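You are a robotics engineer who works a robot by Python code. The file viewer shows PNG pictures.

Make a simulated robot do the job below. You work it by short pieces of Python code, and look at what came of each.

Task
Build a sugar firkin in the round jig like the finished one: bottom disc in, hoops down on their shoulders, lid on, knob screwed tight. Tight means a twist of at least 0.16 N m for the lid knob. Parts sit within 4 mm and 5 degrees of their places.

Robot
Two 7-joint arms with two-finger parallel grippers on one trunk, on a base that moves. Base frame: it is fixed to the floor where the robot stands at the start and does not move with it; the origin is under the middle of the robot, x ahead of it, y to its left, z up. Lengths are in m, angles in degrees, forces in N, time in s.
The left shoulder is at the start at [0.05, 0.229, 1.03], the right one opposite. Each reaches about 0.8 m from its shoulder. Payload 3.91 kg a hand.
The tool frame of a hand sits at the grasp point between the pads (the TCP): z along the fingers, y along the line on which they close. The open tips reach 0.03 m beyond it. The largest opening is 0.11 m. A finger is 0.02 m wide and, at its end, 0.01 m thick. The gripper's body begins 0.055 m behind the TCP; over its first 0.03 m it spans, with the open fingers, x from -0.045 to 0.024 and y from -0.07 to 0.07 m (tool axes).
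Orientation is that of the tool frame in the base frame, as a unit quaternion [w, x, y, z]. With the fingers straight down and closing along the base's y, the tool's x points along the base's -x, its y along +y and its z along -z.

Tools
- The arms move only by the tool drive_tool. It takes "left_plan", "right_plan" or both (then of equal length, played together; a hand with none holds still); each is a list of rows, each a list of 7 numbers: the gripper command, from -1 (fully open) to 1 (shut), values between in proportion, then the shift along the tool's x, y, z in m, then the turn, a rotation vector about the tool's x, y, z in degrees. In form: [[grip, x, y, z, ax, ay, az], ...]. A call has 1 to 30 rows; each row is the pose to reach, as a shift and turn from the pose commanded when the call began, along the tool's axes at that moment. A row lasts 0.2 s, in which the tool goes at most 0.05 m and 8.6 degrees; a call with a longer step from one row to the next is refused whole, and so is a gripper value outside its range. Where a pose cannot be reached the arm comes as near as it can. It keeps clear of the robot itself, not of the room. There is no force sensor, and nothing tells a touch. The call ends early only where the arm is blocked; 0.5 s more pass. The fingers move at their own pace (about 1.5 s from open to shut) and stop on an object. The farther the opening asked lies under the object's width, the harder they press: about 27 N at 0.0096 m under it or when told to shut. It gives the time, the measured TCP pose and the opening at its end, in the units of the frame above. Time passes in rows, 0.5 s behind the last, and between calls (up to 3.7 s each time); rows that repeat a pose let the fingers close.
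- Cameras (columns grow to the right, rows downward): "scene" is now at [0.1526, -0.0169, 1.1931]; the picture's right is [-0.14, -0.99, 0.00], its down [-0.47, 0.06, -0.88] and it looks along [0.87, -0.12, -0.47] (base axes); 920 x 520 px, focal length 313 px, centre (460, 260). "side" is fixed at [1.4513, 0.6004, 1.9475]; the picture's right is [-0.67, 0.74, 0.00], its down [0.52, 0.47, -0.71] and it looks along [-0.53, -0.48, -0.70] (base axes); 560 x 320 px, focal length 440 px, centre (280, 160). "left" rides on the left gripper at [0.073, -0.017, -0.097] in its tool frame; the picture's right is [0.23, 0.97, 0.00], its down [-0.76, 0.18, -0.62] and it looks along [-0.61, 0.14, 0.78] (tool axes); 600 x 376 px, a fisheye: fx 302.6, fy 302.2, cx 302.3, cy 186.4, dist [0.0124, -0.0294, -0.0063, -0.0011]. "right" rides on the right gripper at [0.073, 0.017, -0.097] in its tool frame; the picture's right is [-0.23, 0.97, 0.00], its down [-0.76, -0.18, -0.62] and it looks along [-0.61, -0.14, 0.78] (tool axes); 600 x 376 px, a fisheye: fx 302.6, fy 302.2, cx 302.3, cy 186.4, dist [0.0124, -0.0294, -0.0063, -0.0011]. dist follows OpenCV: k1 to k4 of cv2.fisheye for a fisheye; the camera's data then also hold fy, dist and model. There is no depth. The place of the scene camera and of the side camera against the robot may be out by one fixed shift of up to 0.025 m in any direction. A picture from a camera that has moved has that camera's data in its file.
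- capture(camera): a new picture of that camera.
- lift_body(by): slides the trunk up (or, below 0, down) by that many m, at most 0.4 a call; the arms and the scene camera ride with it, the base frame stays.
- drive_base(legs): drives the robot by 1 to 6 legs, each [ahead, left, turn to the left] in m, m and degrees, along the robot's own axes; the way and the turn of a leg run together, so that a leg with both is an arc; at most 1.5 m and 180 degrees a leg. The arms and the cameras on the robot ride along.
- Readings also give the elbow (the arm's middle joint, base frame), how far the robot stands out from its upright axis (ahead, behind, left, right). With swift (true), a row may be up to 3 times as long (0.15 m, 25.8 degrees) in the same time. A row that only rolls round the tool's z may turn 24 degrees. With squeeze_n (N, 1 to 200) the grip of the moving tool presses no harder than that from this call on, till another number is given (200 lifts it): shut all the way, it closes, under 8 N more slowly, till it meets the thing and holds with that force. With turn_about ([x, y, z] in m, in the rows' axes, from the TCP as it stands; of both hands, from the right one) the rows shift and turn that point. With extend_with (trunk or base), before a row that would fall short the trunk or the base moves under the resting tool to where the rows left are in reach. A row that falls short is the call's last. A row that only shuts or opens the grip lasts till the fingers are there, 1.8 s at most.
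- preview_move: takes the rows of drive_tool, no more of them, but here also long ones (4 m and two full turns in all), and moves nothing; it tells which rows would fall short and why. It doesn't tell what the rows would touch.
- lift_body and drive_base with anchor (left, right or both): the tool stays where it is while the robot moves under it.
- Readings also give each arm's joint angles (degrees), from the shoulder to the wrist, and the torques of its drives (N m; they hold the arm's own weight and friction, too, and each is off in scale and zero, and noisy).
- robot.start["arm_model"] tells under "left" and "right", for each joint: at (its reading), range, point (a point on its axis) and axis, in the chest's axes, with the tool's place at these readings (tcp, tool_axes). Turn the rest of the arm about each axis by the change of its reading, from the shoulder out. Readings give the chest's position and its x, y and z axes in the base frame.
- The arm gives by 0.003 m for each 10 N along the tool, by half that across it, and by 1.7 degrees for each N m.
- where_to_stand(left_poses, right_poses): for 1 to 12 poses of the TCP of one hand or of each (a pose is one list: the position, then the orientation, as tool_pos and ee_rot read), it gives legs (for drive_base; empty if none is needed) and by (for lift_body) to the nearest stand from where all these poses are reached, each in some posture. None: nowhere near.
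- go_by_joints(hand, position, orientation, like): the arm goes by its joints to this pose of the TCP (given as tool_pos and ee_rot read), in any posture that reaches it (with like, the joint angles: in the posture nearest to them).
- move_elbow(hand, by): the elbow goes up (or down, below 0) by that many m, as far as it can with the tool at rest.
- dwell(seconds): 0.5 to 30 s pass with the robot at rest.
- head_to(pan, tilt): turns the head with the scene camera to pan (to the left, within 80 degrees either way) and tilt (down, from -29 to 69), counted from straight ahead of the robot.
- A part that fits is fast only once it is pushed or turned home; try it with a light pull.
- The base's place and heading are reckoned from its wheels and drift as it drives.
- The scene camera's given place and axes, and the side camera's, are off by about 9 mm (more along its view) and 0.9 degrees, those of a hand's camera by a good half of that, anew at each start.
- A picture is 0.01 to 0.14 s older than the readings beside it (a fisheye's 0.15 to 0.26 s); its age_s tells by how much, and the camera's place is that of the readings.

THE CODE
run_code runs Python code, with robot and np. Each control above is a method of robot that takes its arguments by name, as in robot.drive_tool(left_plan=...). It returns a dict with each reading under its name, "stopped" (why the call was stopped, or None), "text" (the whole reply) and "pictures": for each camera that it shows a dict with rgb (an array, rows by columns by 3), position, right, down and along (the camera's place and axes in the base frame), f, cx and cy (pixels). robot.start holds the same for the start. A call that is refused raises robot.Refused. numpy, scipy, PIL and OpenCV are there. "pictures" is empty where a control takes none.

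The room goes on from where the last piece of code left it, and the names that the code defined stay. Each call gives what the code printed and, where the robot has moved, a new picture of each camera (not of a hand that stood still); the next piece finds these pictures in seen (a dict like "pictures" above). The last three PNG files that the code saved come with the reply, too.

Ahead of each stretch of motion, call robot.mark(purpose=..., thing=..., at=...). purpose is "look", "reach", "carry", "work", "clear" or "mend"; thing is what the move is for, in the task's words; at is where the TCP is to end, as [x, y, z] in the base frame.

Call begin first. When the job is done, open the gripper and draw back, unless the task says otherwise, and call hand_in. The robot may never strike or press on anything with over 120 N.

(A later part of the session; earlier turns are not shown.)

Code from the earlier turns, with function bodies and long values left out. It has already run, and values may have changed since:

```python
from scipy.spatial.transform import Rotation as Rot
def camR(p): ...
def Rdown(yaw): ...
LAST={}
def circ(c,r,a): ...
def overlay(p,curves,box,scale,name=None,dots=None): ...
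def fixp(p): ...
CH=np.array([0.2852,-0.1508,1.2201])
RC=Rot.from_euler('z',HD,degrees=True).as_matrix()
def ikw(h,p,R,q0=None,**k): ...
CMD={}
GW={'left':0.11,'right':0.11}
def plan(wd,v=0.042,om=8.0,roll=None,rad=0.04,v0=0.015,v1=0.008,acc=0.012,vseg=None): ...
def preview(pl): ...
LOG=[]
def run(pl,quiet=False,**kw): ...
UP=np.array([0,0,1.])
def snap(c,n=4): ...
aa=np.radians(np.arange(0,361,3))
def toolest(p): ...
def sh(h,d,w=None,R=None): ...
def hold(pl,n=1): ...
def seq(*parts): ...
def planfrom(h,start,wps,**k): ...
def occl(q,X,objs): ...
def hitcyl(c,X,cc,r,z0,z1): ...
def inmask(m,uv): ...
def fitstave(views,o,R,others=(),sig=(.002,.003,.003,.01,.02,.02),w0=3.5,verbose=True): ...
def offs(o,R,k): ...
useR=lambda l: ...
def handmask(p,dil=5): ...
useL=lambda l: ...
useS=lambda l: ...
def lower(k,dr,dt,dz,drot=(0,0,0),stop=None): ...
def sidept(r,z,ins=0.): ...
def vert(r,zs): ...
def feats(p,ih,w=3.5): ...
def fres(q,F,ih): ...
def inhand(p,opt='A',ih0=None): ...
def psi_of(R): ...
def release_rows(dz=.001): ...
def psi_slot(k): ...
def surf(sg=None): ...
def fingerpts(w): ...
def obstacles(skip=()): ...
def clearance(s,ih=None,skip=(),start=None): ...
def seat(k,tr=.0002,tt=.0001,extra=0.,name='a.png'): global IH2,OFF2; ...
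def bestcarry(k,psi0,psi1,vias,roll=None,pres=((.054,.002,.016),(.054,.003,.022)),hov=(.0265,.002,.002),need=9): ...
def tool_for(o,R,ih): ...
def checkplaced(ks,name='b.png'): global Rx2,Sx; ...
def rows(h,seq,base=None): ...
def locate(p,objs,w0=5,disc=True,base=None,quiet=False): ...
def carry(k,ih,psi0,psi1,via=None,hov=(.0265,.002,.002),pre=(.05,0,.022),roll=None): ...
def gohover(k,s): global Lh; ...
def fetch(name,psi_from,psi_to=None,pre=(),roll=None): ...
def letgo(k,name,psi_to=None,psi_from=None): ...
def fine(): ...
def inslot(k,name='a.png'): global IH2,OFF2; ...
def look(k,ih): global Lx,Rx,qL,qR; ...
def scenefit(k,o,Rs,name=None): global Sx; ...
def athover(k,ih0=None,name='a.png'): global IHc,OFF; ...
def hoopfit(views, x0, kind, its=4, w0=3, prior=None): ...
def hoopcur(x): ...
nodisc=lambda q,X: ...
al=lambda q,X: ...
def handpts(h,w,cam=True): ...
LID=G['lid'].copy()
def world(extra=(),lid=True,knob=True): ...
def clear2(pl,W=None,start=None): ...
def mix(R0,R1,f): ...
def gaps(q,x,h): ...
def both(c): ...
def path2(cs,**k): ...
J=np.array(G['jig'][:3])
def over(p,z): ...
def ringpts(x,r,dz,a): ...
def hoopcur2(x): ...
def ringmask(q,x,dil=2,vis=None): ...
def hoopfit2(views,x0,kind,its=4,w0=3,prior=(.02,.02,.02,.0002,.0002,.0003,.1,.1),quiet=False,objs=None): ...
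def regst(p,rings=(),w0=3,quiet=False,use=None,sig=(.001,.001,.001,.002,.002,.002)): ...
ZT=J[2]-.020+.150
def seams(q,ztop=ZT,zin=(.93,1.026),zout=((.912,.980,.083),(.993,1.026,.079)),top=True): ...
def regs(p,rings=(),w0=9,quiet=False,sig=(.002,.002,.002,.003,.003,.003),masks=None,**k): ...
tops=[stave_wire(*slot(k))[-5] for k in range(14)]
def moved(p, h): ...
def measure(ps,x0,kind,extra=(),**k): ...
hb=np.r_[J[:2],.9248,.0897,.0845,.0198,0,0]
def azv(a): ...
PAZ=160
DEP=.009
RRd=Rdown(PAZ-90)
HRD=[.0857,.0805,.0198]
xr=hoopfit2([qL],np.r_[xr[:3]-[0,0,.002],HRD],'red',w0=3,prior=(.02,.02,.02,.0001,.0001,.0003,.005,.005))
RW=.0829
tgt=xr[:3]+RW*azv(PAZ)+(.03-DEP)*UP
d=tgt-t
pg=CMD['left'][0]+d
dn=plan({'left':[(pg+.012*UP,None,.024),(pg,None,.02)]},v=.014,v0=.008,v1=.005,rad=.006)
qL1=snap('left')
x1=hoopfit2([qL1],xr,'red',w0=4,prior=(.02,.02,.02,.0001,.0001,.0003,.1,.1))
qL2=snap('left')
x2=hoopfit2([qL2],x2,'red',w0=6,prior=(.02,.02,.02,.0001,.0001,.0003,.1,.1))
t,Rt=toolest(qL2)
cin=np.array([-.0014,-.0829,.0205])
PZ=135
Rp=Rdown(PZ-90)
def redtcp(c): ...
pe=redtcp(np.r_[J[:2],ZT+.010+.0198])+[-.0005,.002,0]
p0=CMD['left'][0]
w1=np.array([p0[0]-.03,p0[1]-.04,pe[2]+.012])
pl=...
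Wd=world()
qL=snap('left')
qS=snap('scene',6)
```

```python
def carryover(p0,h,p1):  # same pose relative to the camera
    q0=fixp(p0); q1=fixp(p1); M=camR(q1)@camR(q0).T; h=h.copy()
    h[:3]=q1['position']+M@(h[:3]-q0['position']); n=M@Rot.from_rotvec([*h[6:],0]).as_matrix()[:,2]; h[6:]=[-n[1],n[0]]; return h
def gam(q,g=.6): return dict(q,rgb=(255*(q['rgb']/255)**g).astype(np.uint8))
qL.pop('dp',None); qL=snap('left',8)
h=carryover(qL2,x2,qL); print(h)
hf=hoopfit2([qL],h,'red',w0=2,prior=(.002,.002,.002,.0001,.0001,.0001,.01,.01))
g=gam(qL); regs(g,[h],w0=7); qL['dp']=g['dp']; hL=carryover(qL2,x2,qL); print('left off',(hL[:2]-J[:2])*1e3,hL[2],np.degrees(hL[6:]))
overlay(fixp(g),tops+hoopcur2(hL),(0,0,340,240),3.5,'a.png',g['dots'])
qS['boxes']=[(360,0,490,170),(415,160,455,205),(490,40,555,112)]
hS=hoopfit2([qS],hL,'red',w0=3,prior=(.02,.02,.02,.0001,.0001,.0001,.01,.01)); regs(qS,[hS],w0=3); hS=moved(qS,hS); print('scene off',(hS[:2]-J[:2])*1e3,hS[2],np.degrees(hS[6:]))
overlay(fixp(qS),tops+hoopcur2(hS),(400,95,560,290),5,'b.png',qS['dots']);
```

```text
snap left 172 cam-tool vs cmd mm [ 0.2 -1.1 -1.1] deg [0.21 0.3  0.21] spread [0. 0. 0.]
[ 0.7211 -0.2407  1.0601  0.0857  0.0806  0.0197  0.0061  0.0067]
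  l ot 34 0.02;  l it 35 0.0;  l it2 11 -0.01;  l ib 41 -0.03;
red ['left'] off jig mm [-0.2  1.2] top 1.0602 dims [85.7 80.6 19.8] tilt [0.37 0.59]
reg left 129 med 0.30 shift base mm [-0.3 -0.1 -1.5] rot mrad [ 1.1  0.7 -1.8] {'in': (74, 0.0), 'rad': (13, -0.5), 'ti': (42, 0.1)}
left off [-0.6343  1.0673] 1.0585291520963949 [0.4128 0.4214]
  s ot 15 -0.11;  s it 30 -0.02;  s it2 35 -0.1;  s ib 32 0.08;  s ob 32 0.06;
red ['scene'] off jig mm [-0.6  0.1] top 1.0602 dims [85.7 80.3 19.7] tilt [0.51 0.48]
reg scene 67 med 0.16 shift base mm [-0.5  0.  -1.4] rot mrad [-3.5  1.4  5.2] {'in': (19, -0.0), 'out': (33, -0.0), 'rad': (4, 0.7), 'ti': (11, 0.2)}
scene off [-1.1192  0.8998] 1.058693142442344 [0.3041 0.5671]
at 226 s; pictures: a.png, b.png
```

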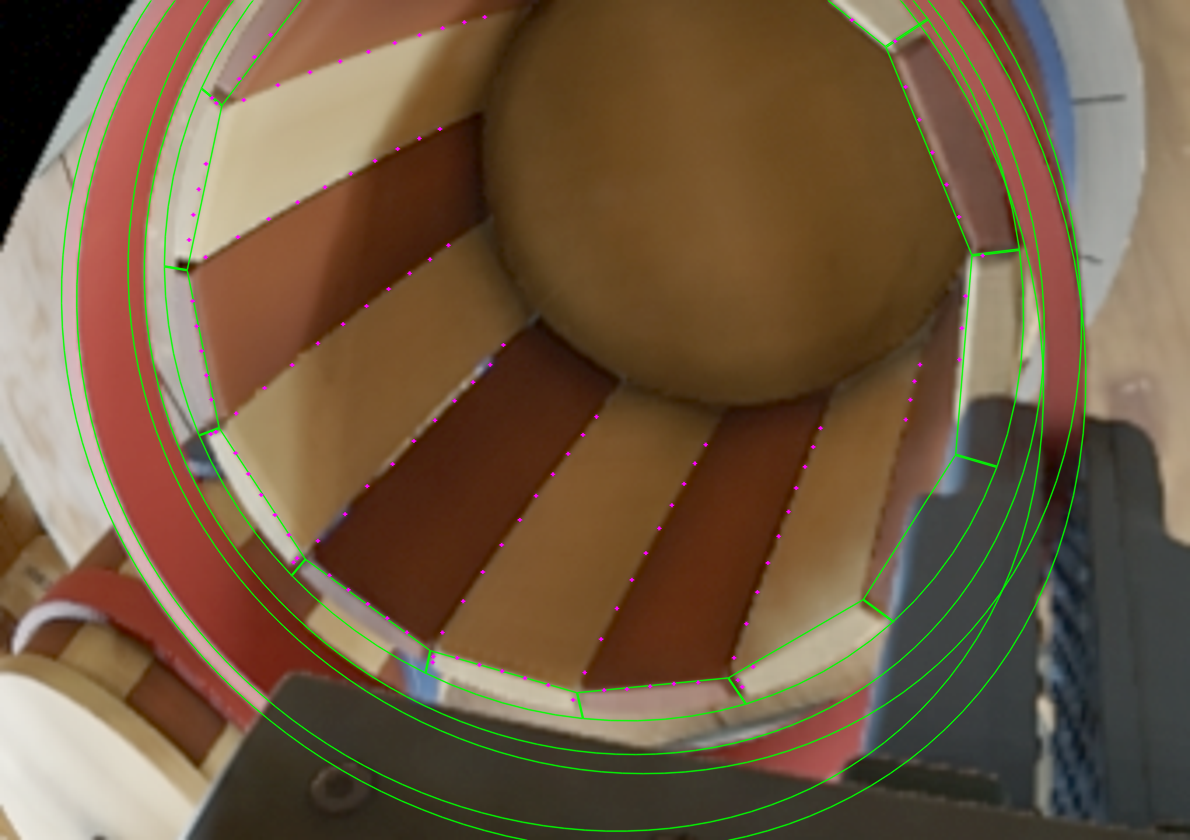

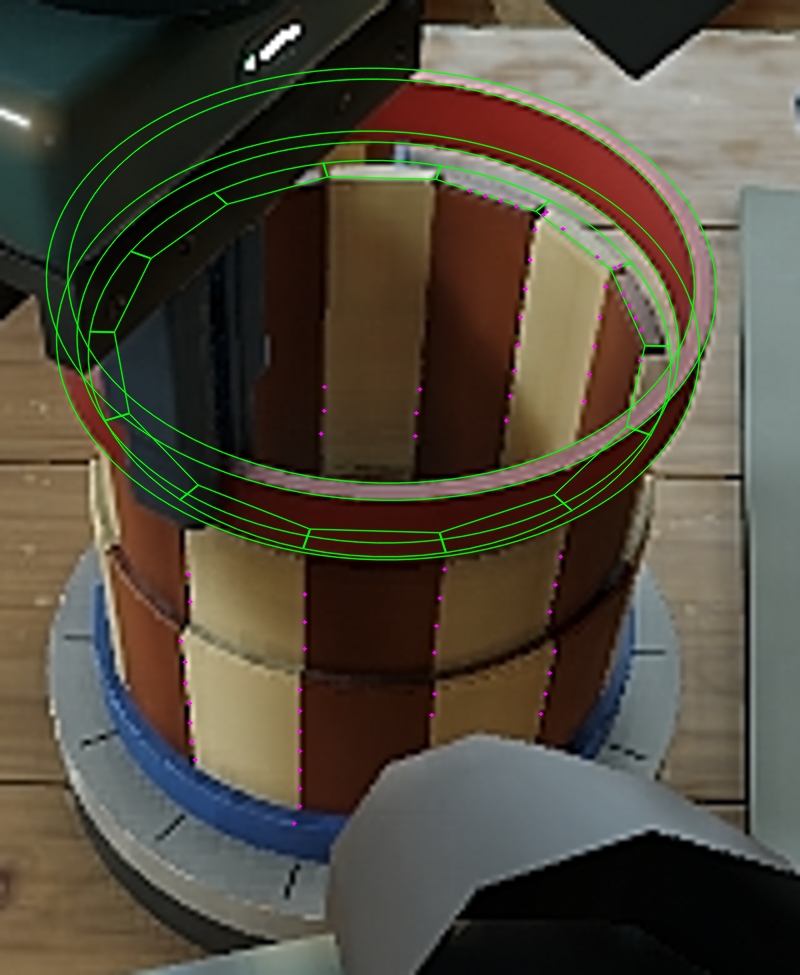

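```python
Rp2=Rot.from_rotvec(np.radians([-.3,-.4,0])).as_matrix()@Rp
pl=plan({'left':[sh('left',[.0008,-.001,-.004],None,Rp2),sh('left',[.0008,-.001,-.0165])]},v=.004,v0=.003,v1=.003,rad=.002)
run(hold(pl,2))
qL=snap('left',8);qR=snap('right');qS=snap('scene',6)
h=carryover(qL2,x2,qL)
hf=hoopfit2([qL],h,'red',w0=2,prior=(.002,.002,.002,.0001,.0001,.0001,.01,.01))
g=gam(qL); regs(g,[h],w0=5); qL['dp']=g['dp']; hL=moved(qL,hf); print('left off',(hL[:2]-J[:2])*1e3,hL[2],np.degrees(hL[6:]))
overlay(fixp(g),hoopcur2(hL),(0,0,340,240),3.5,'a.png')
overlay(gam(fixp(qS)),[],(400,95,560,290),5,'b.png');
```

```text
left t 227.9 pos [ 0.6624 -0.1838  1.065 ] err mm [ 0.4 -0.5 -0.7] rot [0.33 0.04 0.18] w 0.0041 q [106  22 -98 109 -77  84 -40]
snap left 173 cam-tool vs cmd mm [ 0.  -0.2 -1.3] deg [0.48 0.05 0.25] spread [0. 0. 0.]
snap right 174 cam-tool vs cmd mm [ 0.3 -0.4 -0. ] deg [-0.02 -0.03  0.01] spread [0. 0. 0.]
  l ot 37 0.06;  l it 35 -0.06;  l it2 11 -0.01;  l ib 2 -1.03;
red ['left'] off jig mm [0.7 1.1] top 1.0440 dims [85.7 80.6 19.7] tilt [ 0.42 -0.14]
reg left 83 med 0.29 shift base mm [-0.2 -0.4  0.2] rot mrad [-0.4  0.9 -0.9] {'in': (70, 0.1), 'rad': (2, -0.5), 'ti': (11, 0.9)}
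left off [0.4663 0.58  ] 1.044149894499419 [ 0.3929 -0.0818]
at 228 s; pictures: scene, left, side, a.png, b.png
```

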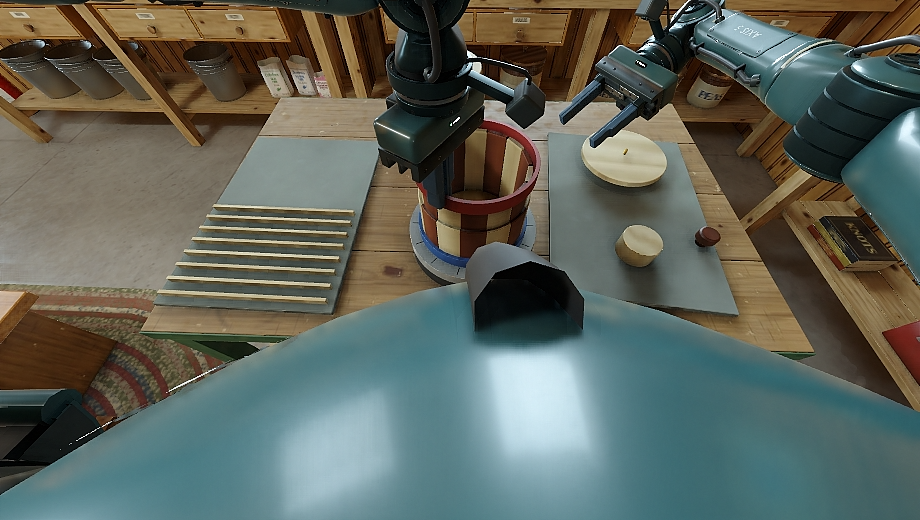

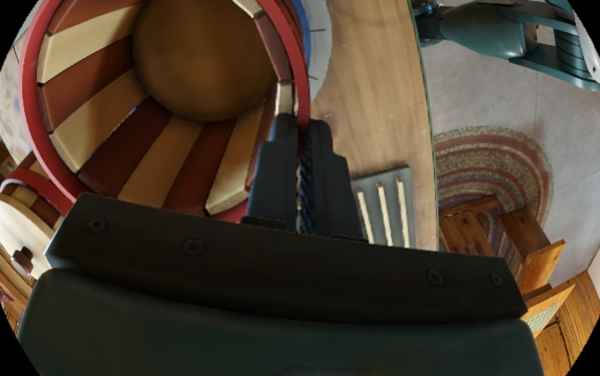

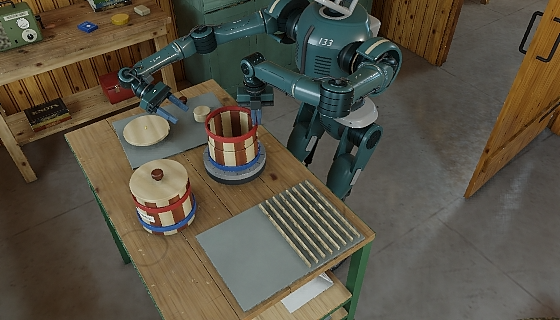

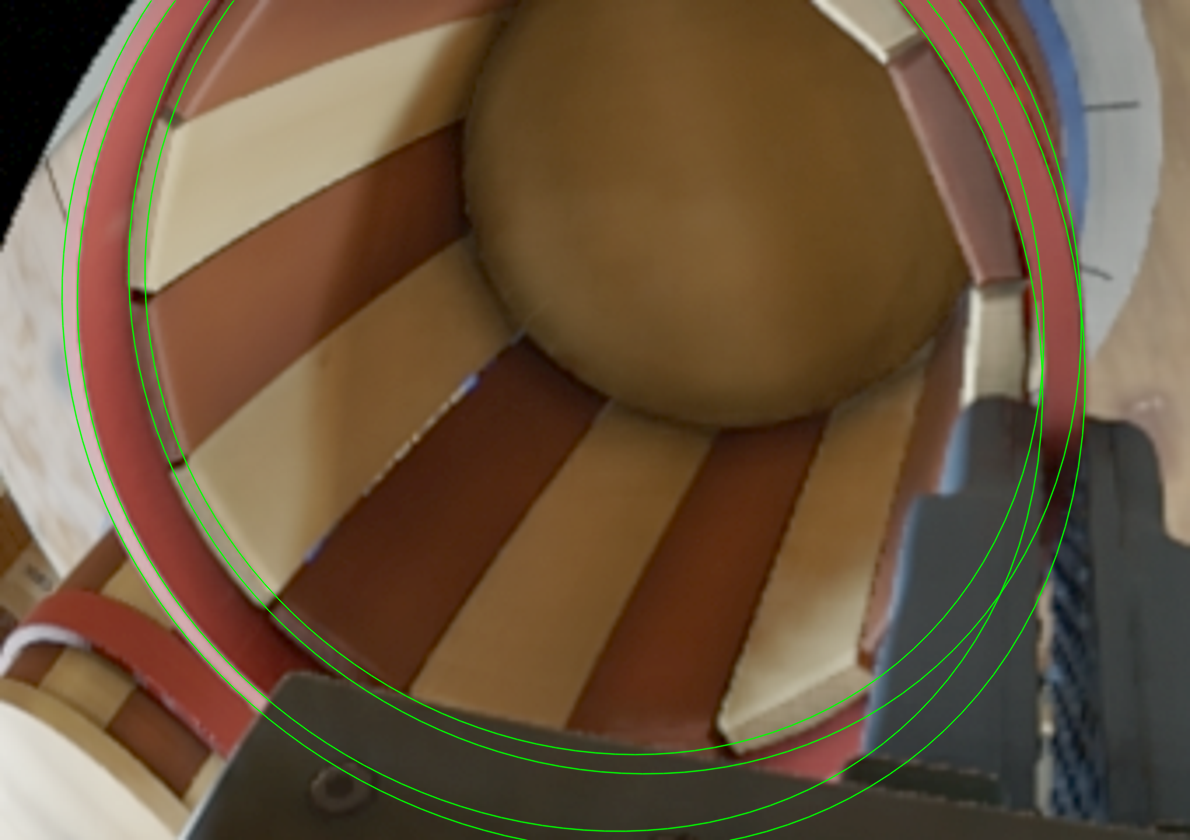

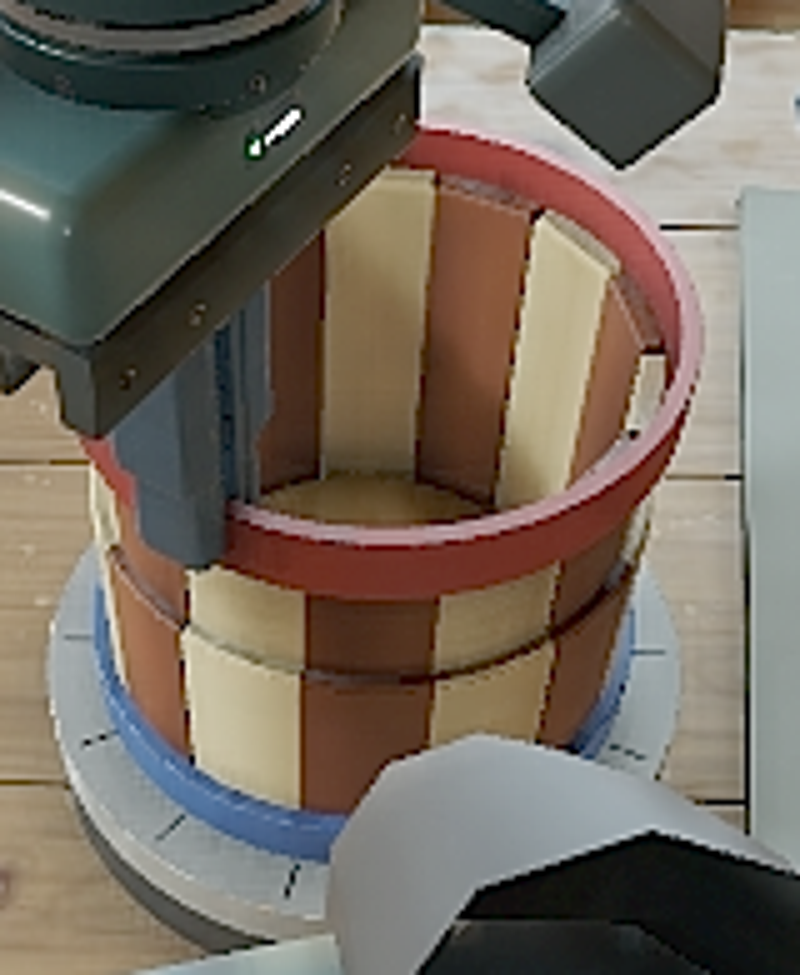

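```python
p=CMD['left'][0]-.0015*UP; R=CMD['left'][1]
robot.mark(purpose='clear',thing='red hoop',at=[float(x) for x in p])
run({'left':[(p,R,0.),(p,R,.026),(p,R,.026)]})
qL=snap('left',6);qR=snap('right',6);qS=snap('scene',6)
overlay(gam(fixp(qS)),[],(400,95,560,290),5,'b.png');overlay(fixp(qR),[],(180,0,410,160),4.5,'a.png');
```

```text
left t 229.0 pos [ 0.6626 -0.1837  1.0647] err mm [ 0.6 -0.4  0.5] rot [-0.23  0.18  0.18] w 0.0259 q [106  22 -98 110 -77  83 -40]
snap left 176 cam-tool vs cmd mm [1.8 0.1 1.9] deg [-0.08  0.19  0.27] spread [0. 0. 0.]
snap right 177 cam-tool vs cmd mm [ 0.1 -0.3 -0.1] deg [-0.03 -0.03  0.01] spread [0. 0. 0.]
at 229 s; pictures: scene, left, side, b.png, a.png
```

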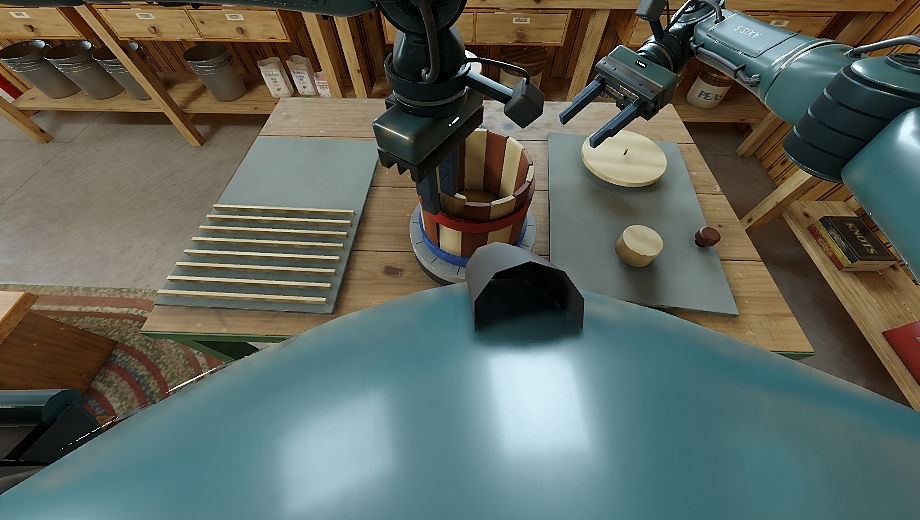

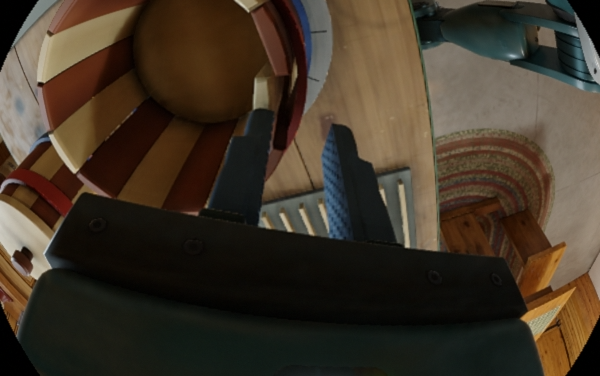

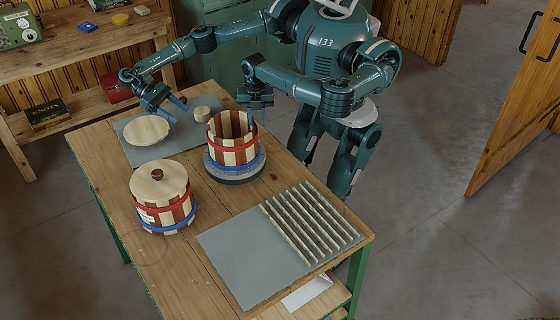

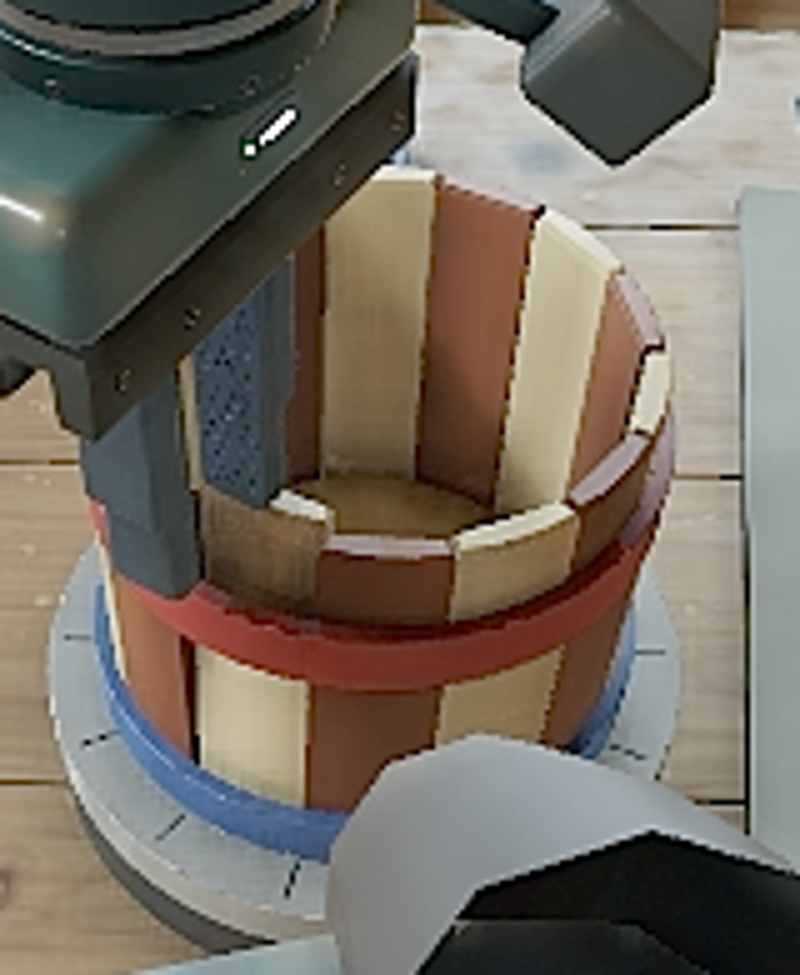

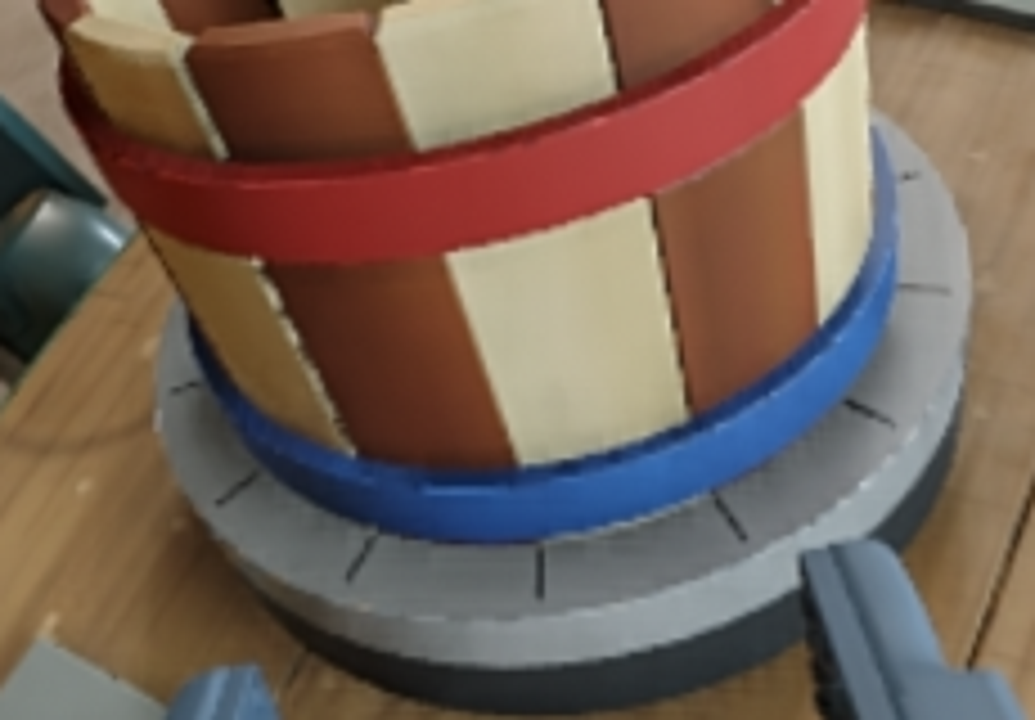

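```python
qL=snap('left',10)
g=gam(qL,.5); hr=np.r_[J[:2],1.0068,HRD,0,0]
regs(g,[],w0=4); qL['dp']=g['dp']
overlay(fixp(g),tops,(190,0,370,200),5,'a.png');overlay(fixp(g),[],(190,0,370,200),5,'b.png')
print(LAST['left_joint torques'],LOG[-2][1]['left_joint torques'],LOG[-3][1]['left_joint torques'])
qD=snap('side',8); overlay(fixp(qD),[],(195,85,285,175),9,'c.png');
```

```text
snap left 179 cam-tool vs cmd mm [1.8 0.1 1.9] deg [-0.08  0.19  0.27] spread [0. 0. 0.]
reg left 94 med 0.27 shift base mm [-1.4 -0.1 -2.5] rot mrad [ 1.5  3.6 -5.2] {'in': (58, -0.1), 'rad': (8, -0.2), 'ti': (28, 0.1)}
[11.82, 0.59, 6.74, -0.23, 0.02, -0.14, -0.07] [12.68, 0.92, 7.61, -0.51, 0.02, -0.03, -0.09] [12.5, 1.28, 7.71, -0.76, -0.02, -0.05, -0.16]
at 229 s; pictures: a.png, b.png, c.png
```

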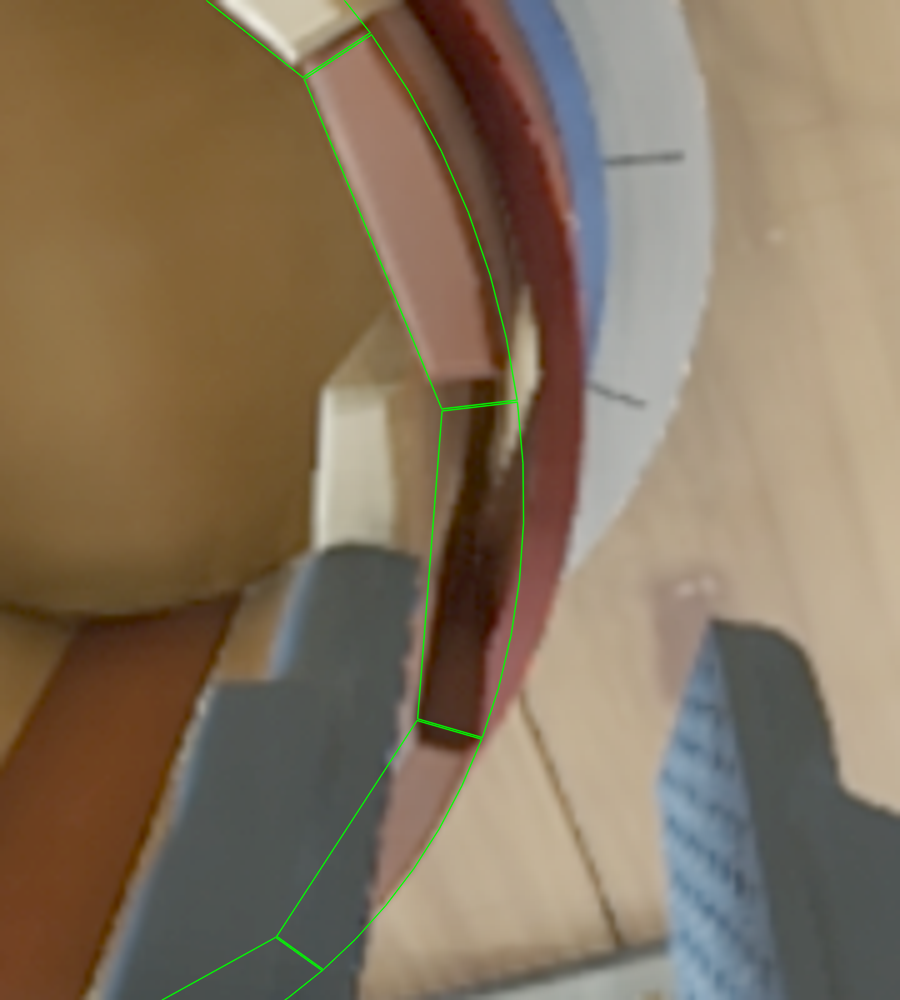

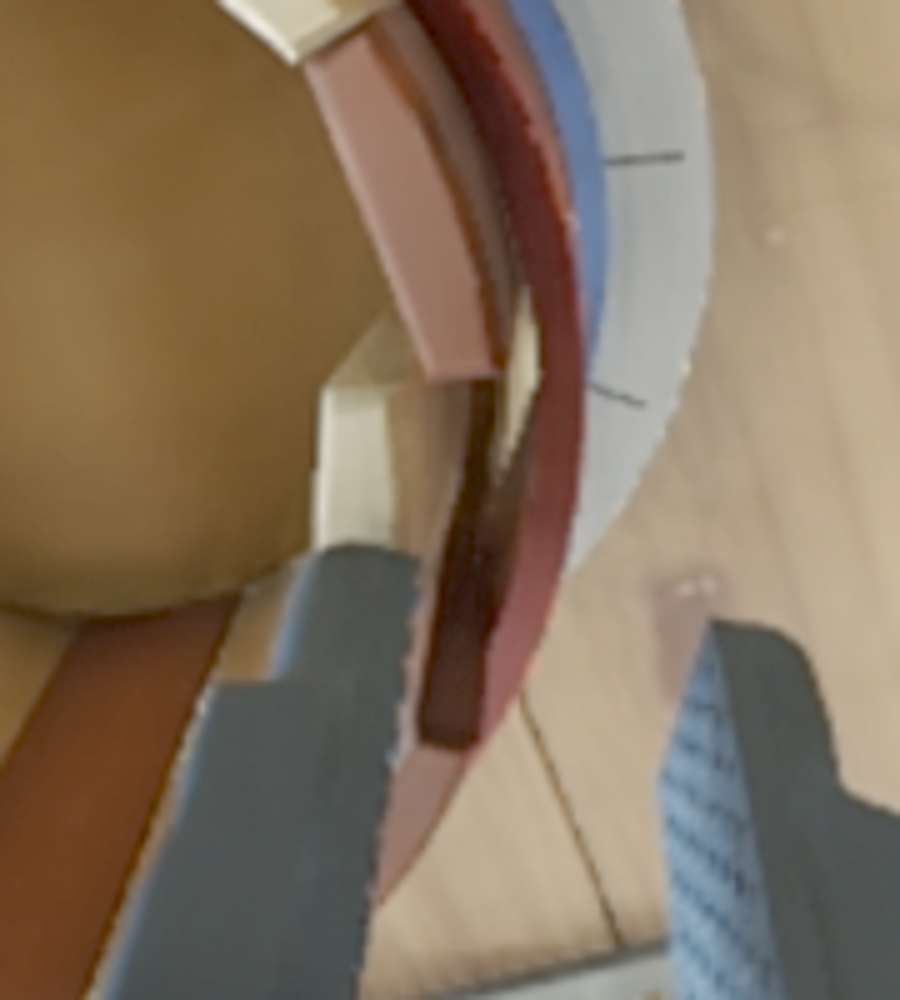

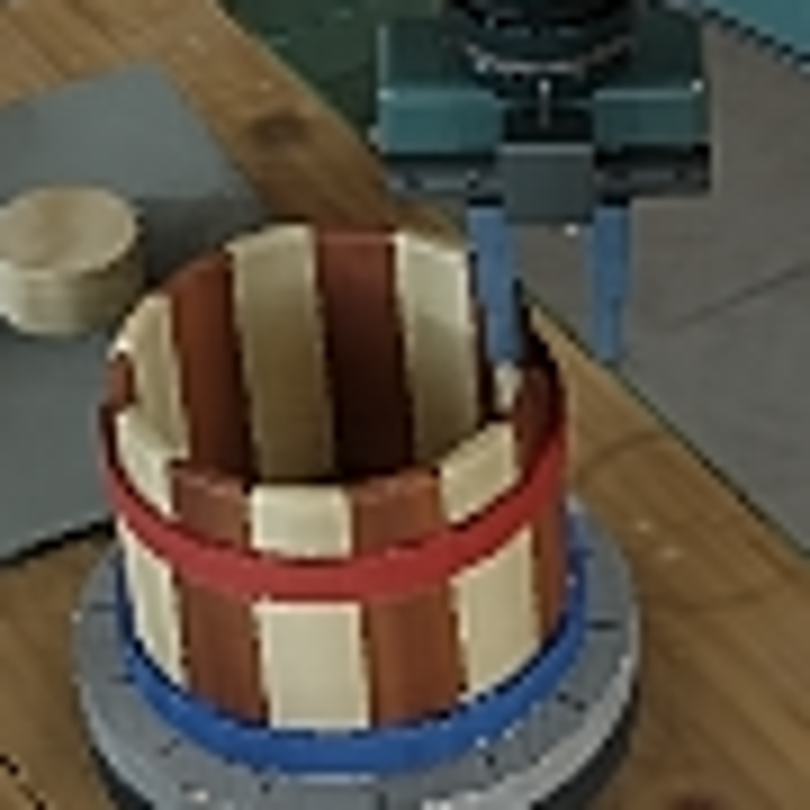

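```python
p=CMD['left'][0]; R=CMD['left'][1]
robot.mark(purpose='mend',thing='stave',at=[float(x) for x in p])
run({'left':[(p,R,.003),(p,R,.003)]})
qL=snap('left',8);qS=snap('scene',6)
g=gam(qL,.5); regs(g,[],w0=4); qL['dp']=g['dp']
overlay(fixp(g),tops,(190,0,370,200),5,'a.png');overlay(gam(fixp(qS)),[],(400,95,560,290),5,'b.png')
print(LAST['left_joint torques'])
```

```text
left t 230.0 pos [ 0.6625 -0.1839  1.0647] err mm [ 0.5 -0.6  0.5] rot [-0.23  0.18  0.18] w 0.0022 q [106  22 -98 110 -77  83 -40]
snap left 181 cam-tool vs cmd mm [ 1.7 -0.1  2. ] deg [-0.13  0.14  0.27] spread [0. 0. 0.]
reg left 109 med 0.25 shift base mm [-1.7 -0.7 -3.1] rot mrad [ 0.4  0.9 -0.6] {'in': (70, 0.1), 'rad': (9, -0.2), 'ti': (30, 0.1)}
[11.85, 0.33, 6.52, -0.63, -0.02, 0.0, -0.12]
at 230 s; pictures: scene, left, side, a.png, b.png
```

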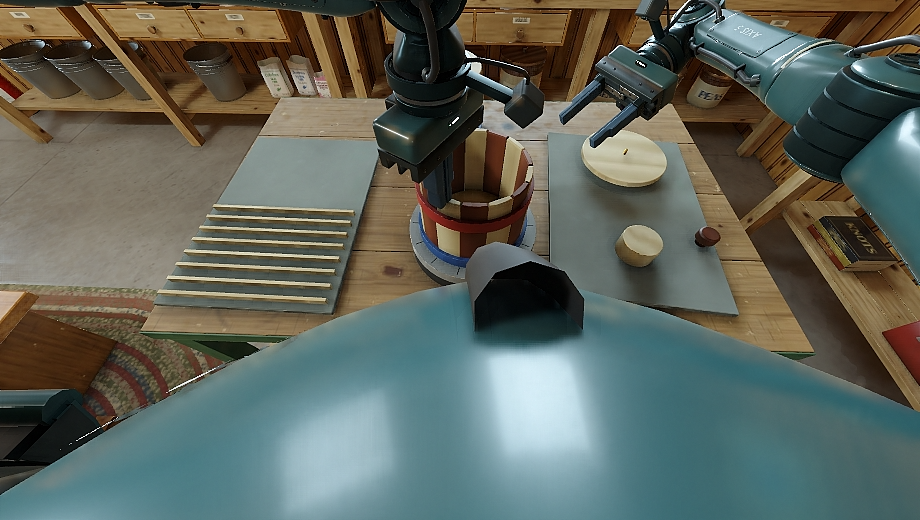

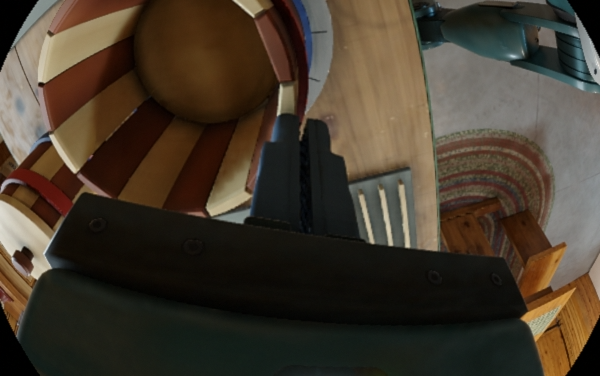

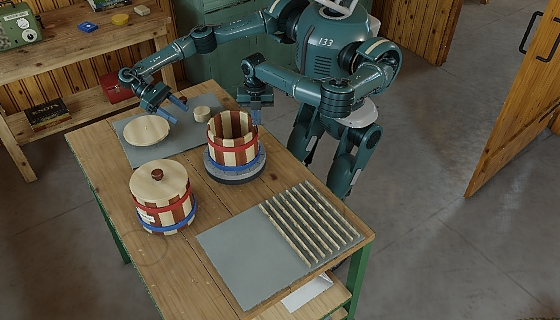

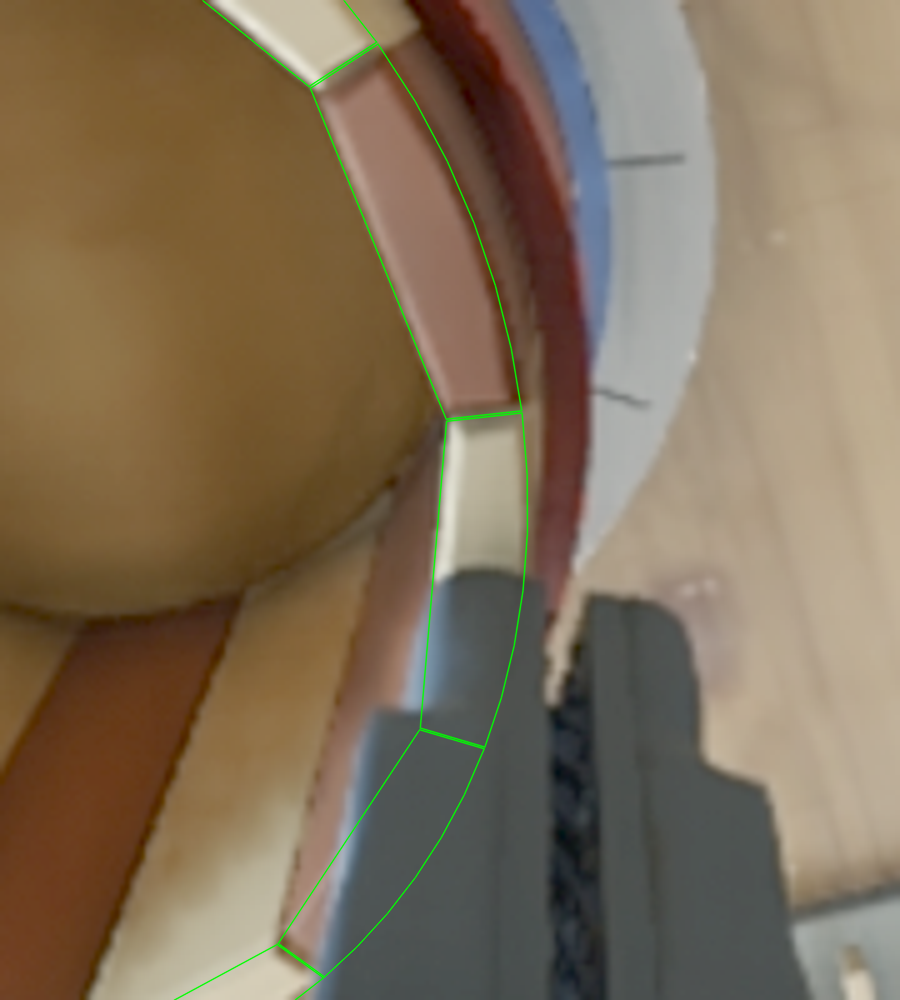

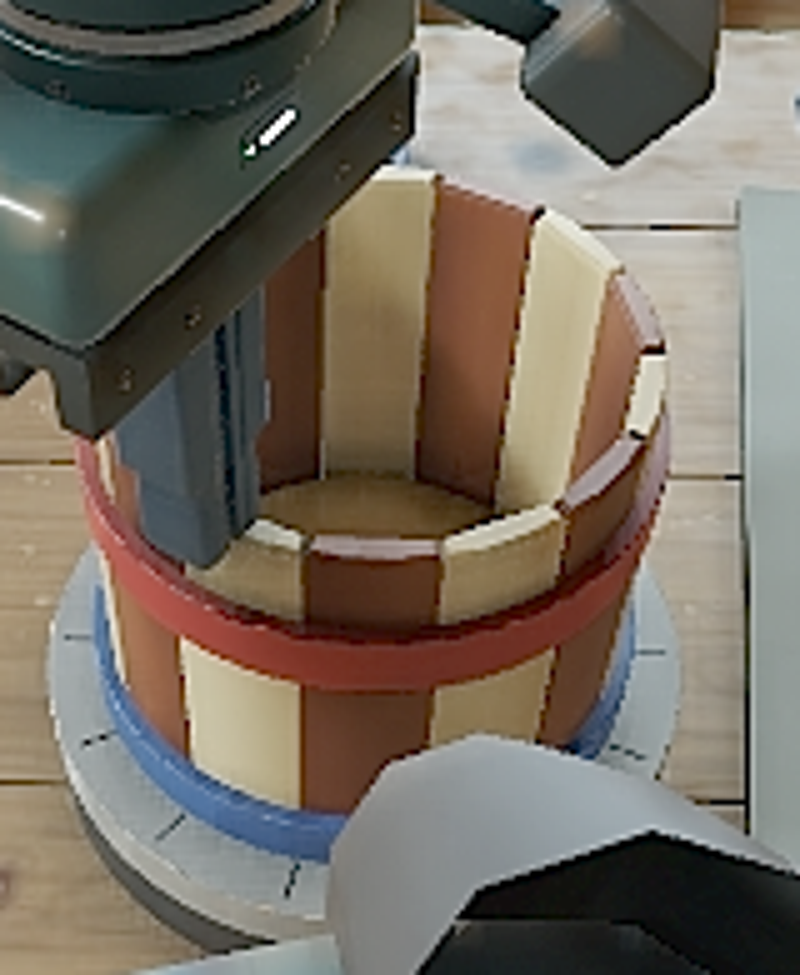

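```python
print(CH,RC)
CH=np.array(LAST['chest position']); RC=np.array(LAST['chest axes']).T
def Rtilt(psi,tilt):  # fingers lean away from the camera side by tilt
    return Rdown(psi)@Rot.from_euler('y',-tilt,degrees=True).as_matrix()
print(Rtilt(0,20))
for psi in(-20,-35,-50):
    for tl in(0,8,15,22):
        R=Rtilt(psi,tl); p=np.array([LID[0],LID[1],LID[2]+.006])-.03*R[:,2]
        print(psi,tl,ikw('right',p,R,[80,40,-100,50,-60,80,-140]))
qS=snap('scene',10); regs(qS,[hr,hb],w0=3)
overlay(fixp(qS),[circ(LID[:3],LID[3],aa),circ(LID[:3]-.01*UP,LID[3],aa)],(570,120,730,260),6,'a.png');
```

```text
[ 0.2852 -0.1508  1.2201] [[ 0.9863  0.165   0.    ]
 [-0.165   0.9863 -0.    ]
 [-0.      0.      1.    ]]
[[-0.9397  0.      0.342 ]
 [ 0.      1.      0.    ]
 [-0.342   0.     -0.9397]]
-20 0 (array([  86.5879,   28.118 , -105.8117,   37.463 ,  -77.8334,   77.1005, -161.1542]), np.float64(5.189801498210155e-07))
-20 8 (array([  89.006 ,   36.0572, -107.9463,   54.5308,  -83.6659,   67.4875, -151.0379]), np.float64(1.684651263249042e-07))
-20 15 (array([  90.6095,   40.8461, -110.2309,   65.2029,  -90.4099,   60.0037, -142.8236]), np.float64(3.4488121564200446e-07))
-20 22 (array([  91.8398,   44.5097, -112.7586,   73.753 ,  -99.1115,   53.3963, -133.8354]), np.float64(3.6828520536460417e-06))
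-35 0 (array([  86.9173,   28.0375, -106.8731,   37.4703,  -76.9154,   76.7954, -146.2214]), np.float64(1.676685400770868e-06))
-35 8 (array([  89.8843,   34.7349, -110.0916,   54.0186,  -83.7831,   68.0069, -135.0397]), np.float64(9.624784703798257e-06))
-35 15 (array([  92.0016,   38.3945, -113.172 ,   64.3744,  -91.5007,   61.7516, -125.5985]), np.float64(1.4995583307366913e-06))
-35 22 (array([  93.6438,   40.8861, -116.2369,   72.6439, -101.0377,   56.9466, -115.4364]), np.float64(1.5371757291259463e-07))
-50 0 (array([  87.3415,   27.9242, -108.2477,   37.4791,  -75.7225,   76.4014, -131.3158]), np.float64(3.282269386495913e-06))
-50 8 (array([  90.5071,   32.9969, -112.0339,   52.4897,  -83.238 ,   69.0587, -119.8599]), np.float64(1.3765649491211449e-06))
-50 15 (array([  92.8235,   35.3478, -115.56  ,   61.9026,  -91.0451,   64.3253, -110.1252]), np.float64(4.2136506363642615e-06))
-50 22 (array([  94.532 ,   36.5783, -118.772 ,   69.3415, -100.1499,   61.3189, -100.048 ]), np.float64(6.043858282133017e-07))
reg scene 69 med 0.28 shift base mm [ 3.8 -1.1 -3.4] rot mrad [0.1 0.9 1.4] {'in': (17, 0.2), 'out': (14, -0.1), 'rad': (10, -0.4), 'ti': (28, 0.2)}
at 230 s; pictures: a.png
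```

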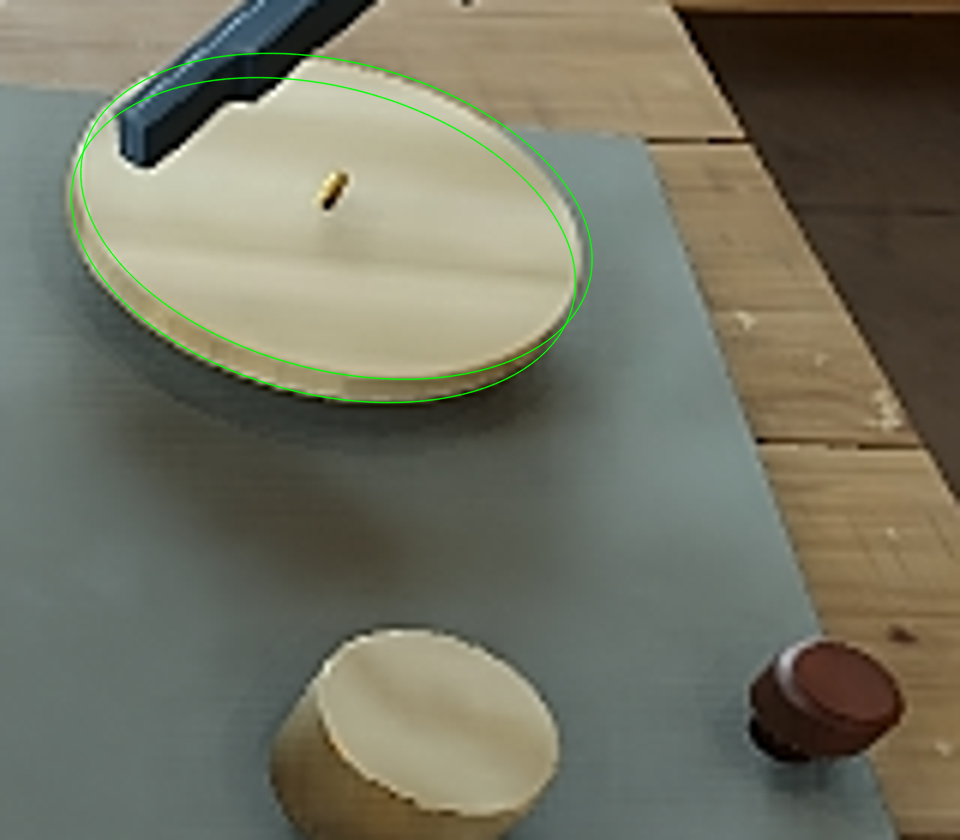

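```python
def sidepose(az,tilt,r,z,c=None):
    """fingers point inward and down; the lower tip edge's middle is at radius r, height z"""
    c=J if c is None else c; n=azv(az); t=np.radians(tilt); zz=-n*np.sin(t)-UP*np.cos(t); x=-(n*np.cos(t)-UP*np.sin(t)); R=np.c_[x,np.cross(zz,x),zz]
    return np.r_[c[:2],z]+n*r+.01*x-.03*zz,R
LAZ=110; LT=62
pw,Rw=sidepose(LAZ,LT,.128,1.062); pp_,_=sidepose(LAZ,LT,.05,1.042)
RLd=Rtilt(-35,8); pS=np.array([LID[0]-.0005,LID[1],LID[2]+.0025])-.03*RLd[:,2]
pL0,RL0=CMD['left']; pR0,RR0=CMD['right']
wl=[(pL0+.018*UP,None,.003),(pL0+.03*UP+azv(120)*.035,mix(RL0,Rw,.3),.02),(pw,Rw,.056)]
wr=[(pR0+[.002,-.008,0],mix(RR0,RLd,.04),None),(pR0*.55+pS*.45+.035*UP,mix(RR0,RLd,.45),.045),(pS+.032*UP,RLd,.028)]
pl=plan({'left':wl,'right':wr},v0=.008,rad=(.012,.04))
def world2(lid=True,knob=True,extra=()):
    return world([ringpts(h,h[3],z,aa) for h in(hr,hb) for z in(0,.01,.02)]+list(extra),lid,knob)
preview(pl); c=clear2(pl,world2())
t=planfrom('left',pl['left'][-1],[(pp_+.01*UP,None,None),(pp_,None,None)]); preview({'left':pl['left']+t})
t=planfrom('right',pl['right'][-1],[(pS,None,None),(pS+[-.01,.03,.165],None,None),(np.r_[J[:2],pS[2]+.165],None,None),(np.r_[J[:2],pS[2]+.146],None,None)],rad=0); preview({'right':pl['right']+t})
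```

```text
15 rows: every row is in reach
left [16 21 25 29 33 36 37 39 41 44 48 52 56 59 60]
right [108 116 116 103  92  83  78  72  65  55  44  35  29  26  25]
between [223 244 268 284 298 310 321 331 330 333 338 347 356 359 361]
19 rows: every row is in reach
30 rows: right hand would fall short: row 28, 29, 30 (row 28: the arm would meet the other arm; short by 0.038 m and 0.0 degrees; the last pose is in reach with the trunk moved by -0.15 m; with extend_with the robot looks for a place from which the rows are in reach)
at 230 s; pictures: scene, side
```

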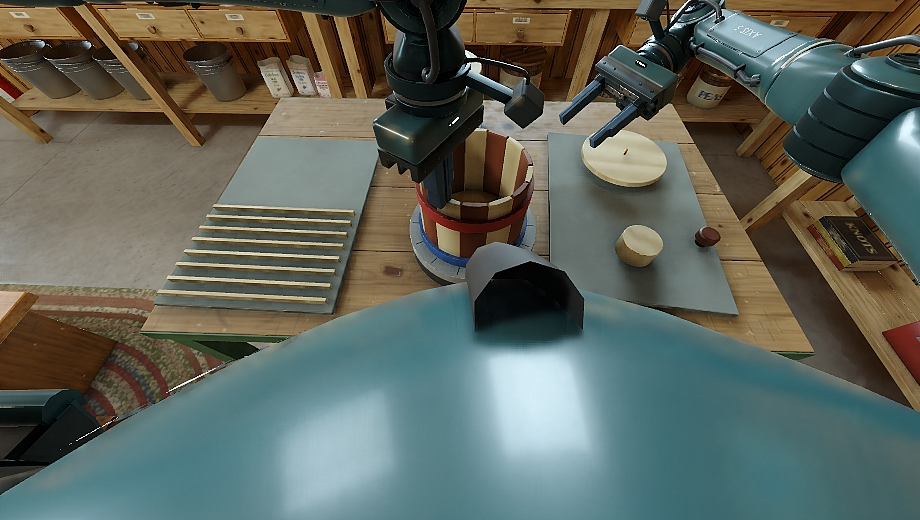

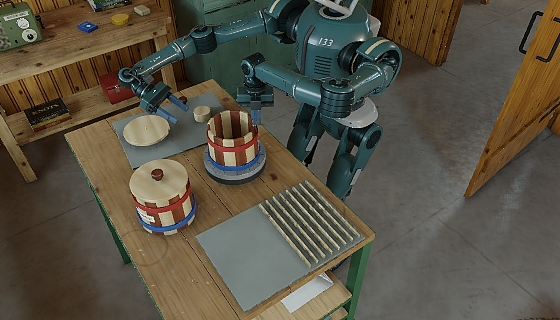

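```python
pl={'left':[(pL0+.005*UP,RL0,.003)]+pl['left'],'right':[(pR0,RR0,GW['right'])]+pl['right']}
robot.mark(purpose='reach',thing='lid',at=[float(x) for x in pS])
run(hold(pl,1))
qL=snap('left',8);qR=snap('right',8);qS=snap('scene',8)
regs(qS,[hr,hb],w0=3)
overlay(fixp(qS),tops+hoopcur2(hr)[::2],(400,110,560,290),5,'a.png');
```

```text
left t 233.7 pos [ 0.6697 -0.1027  1.0848] err mm [-0.4 -1.6 -0.1] rot [0.02 0.03 0.12] w 0.0565 q [  84   75  -92  141 -109   25   14]
right t 233.7 pos [ 0.8418 -0.5814  0.9593] err mm [-0.4  0.9 -0.7] rot [0.01 0.07 0.13] w 0.0282 q [  94   36 -112   56  -82   70 -135]
snap left 184 cam-tool vs cmd mm [-0.3 -1.3 -1.5] deg [ 0.2  -0.01  0.1 ] spread [0. 0. 0.]
snap right 185 cam-tool vs cmd mm [-0.8 -0.9 -0. ] deg [0.04 0.02 0.03] spread [0. 0. 0.]
reg scene 84 med 0.23 shift base mm [ 3.5 -1.  -3.4] rot mrad [-0.7  1.3  1.9] {'in': (23, 0.2), 'out': (14, -0.1), 'rad': (16, -0.0), 'ti': (31, 0.1)}
at 234 s; pictures: scene, right, left, side, a.png
```

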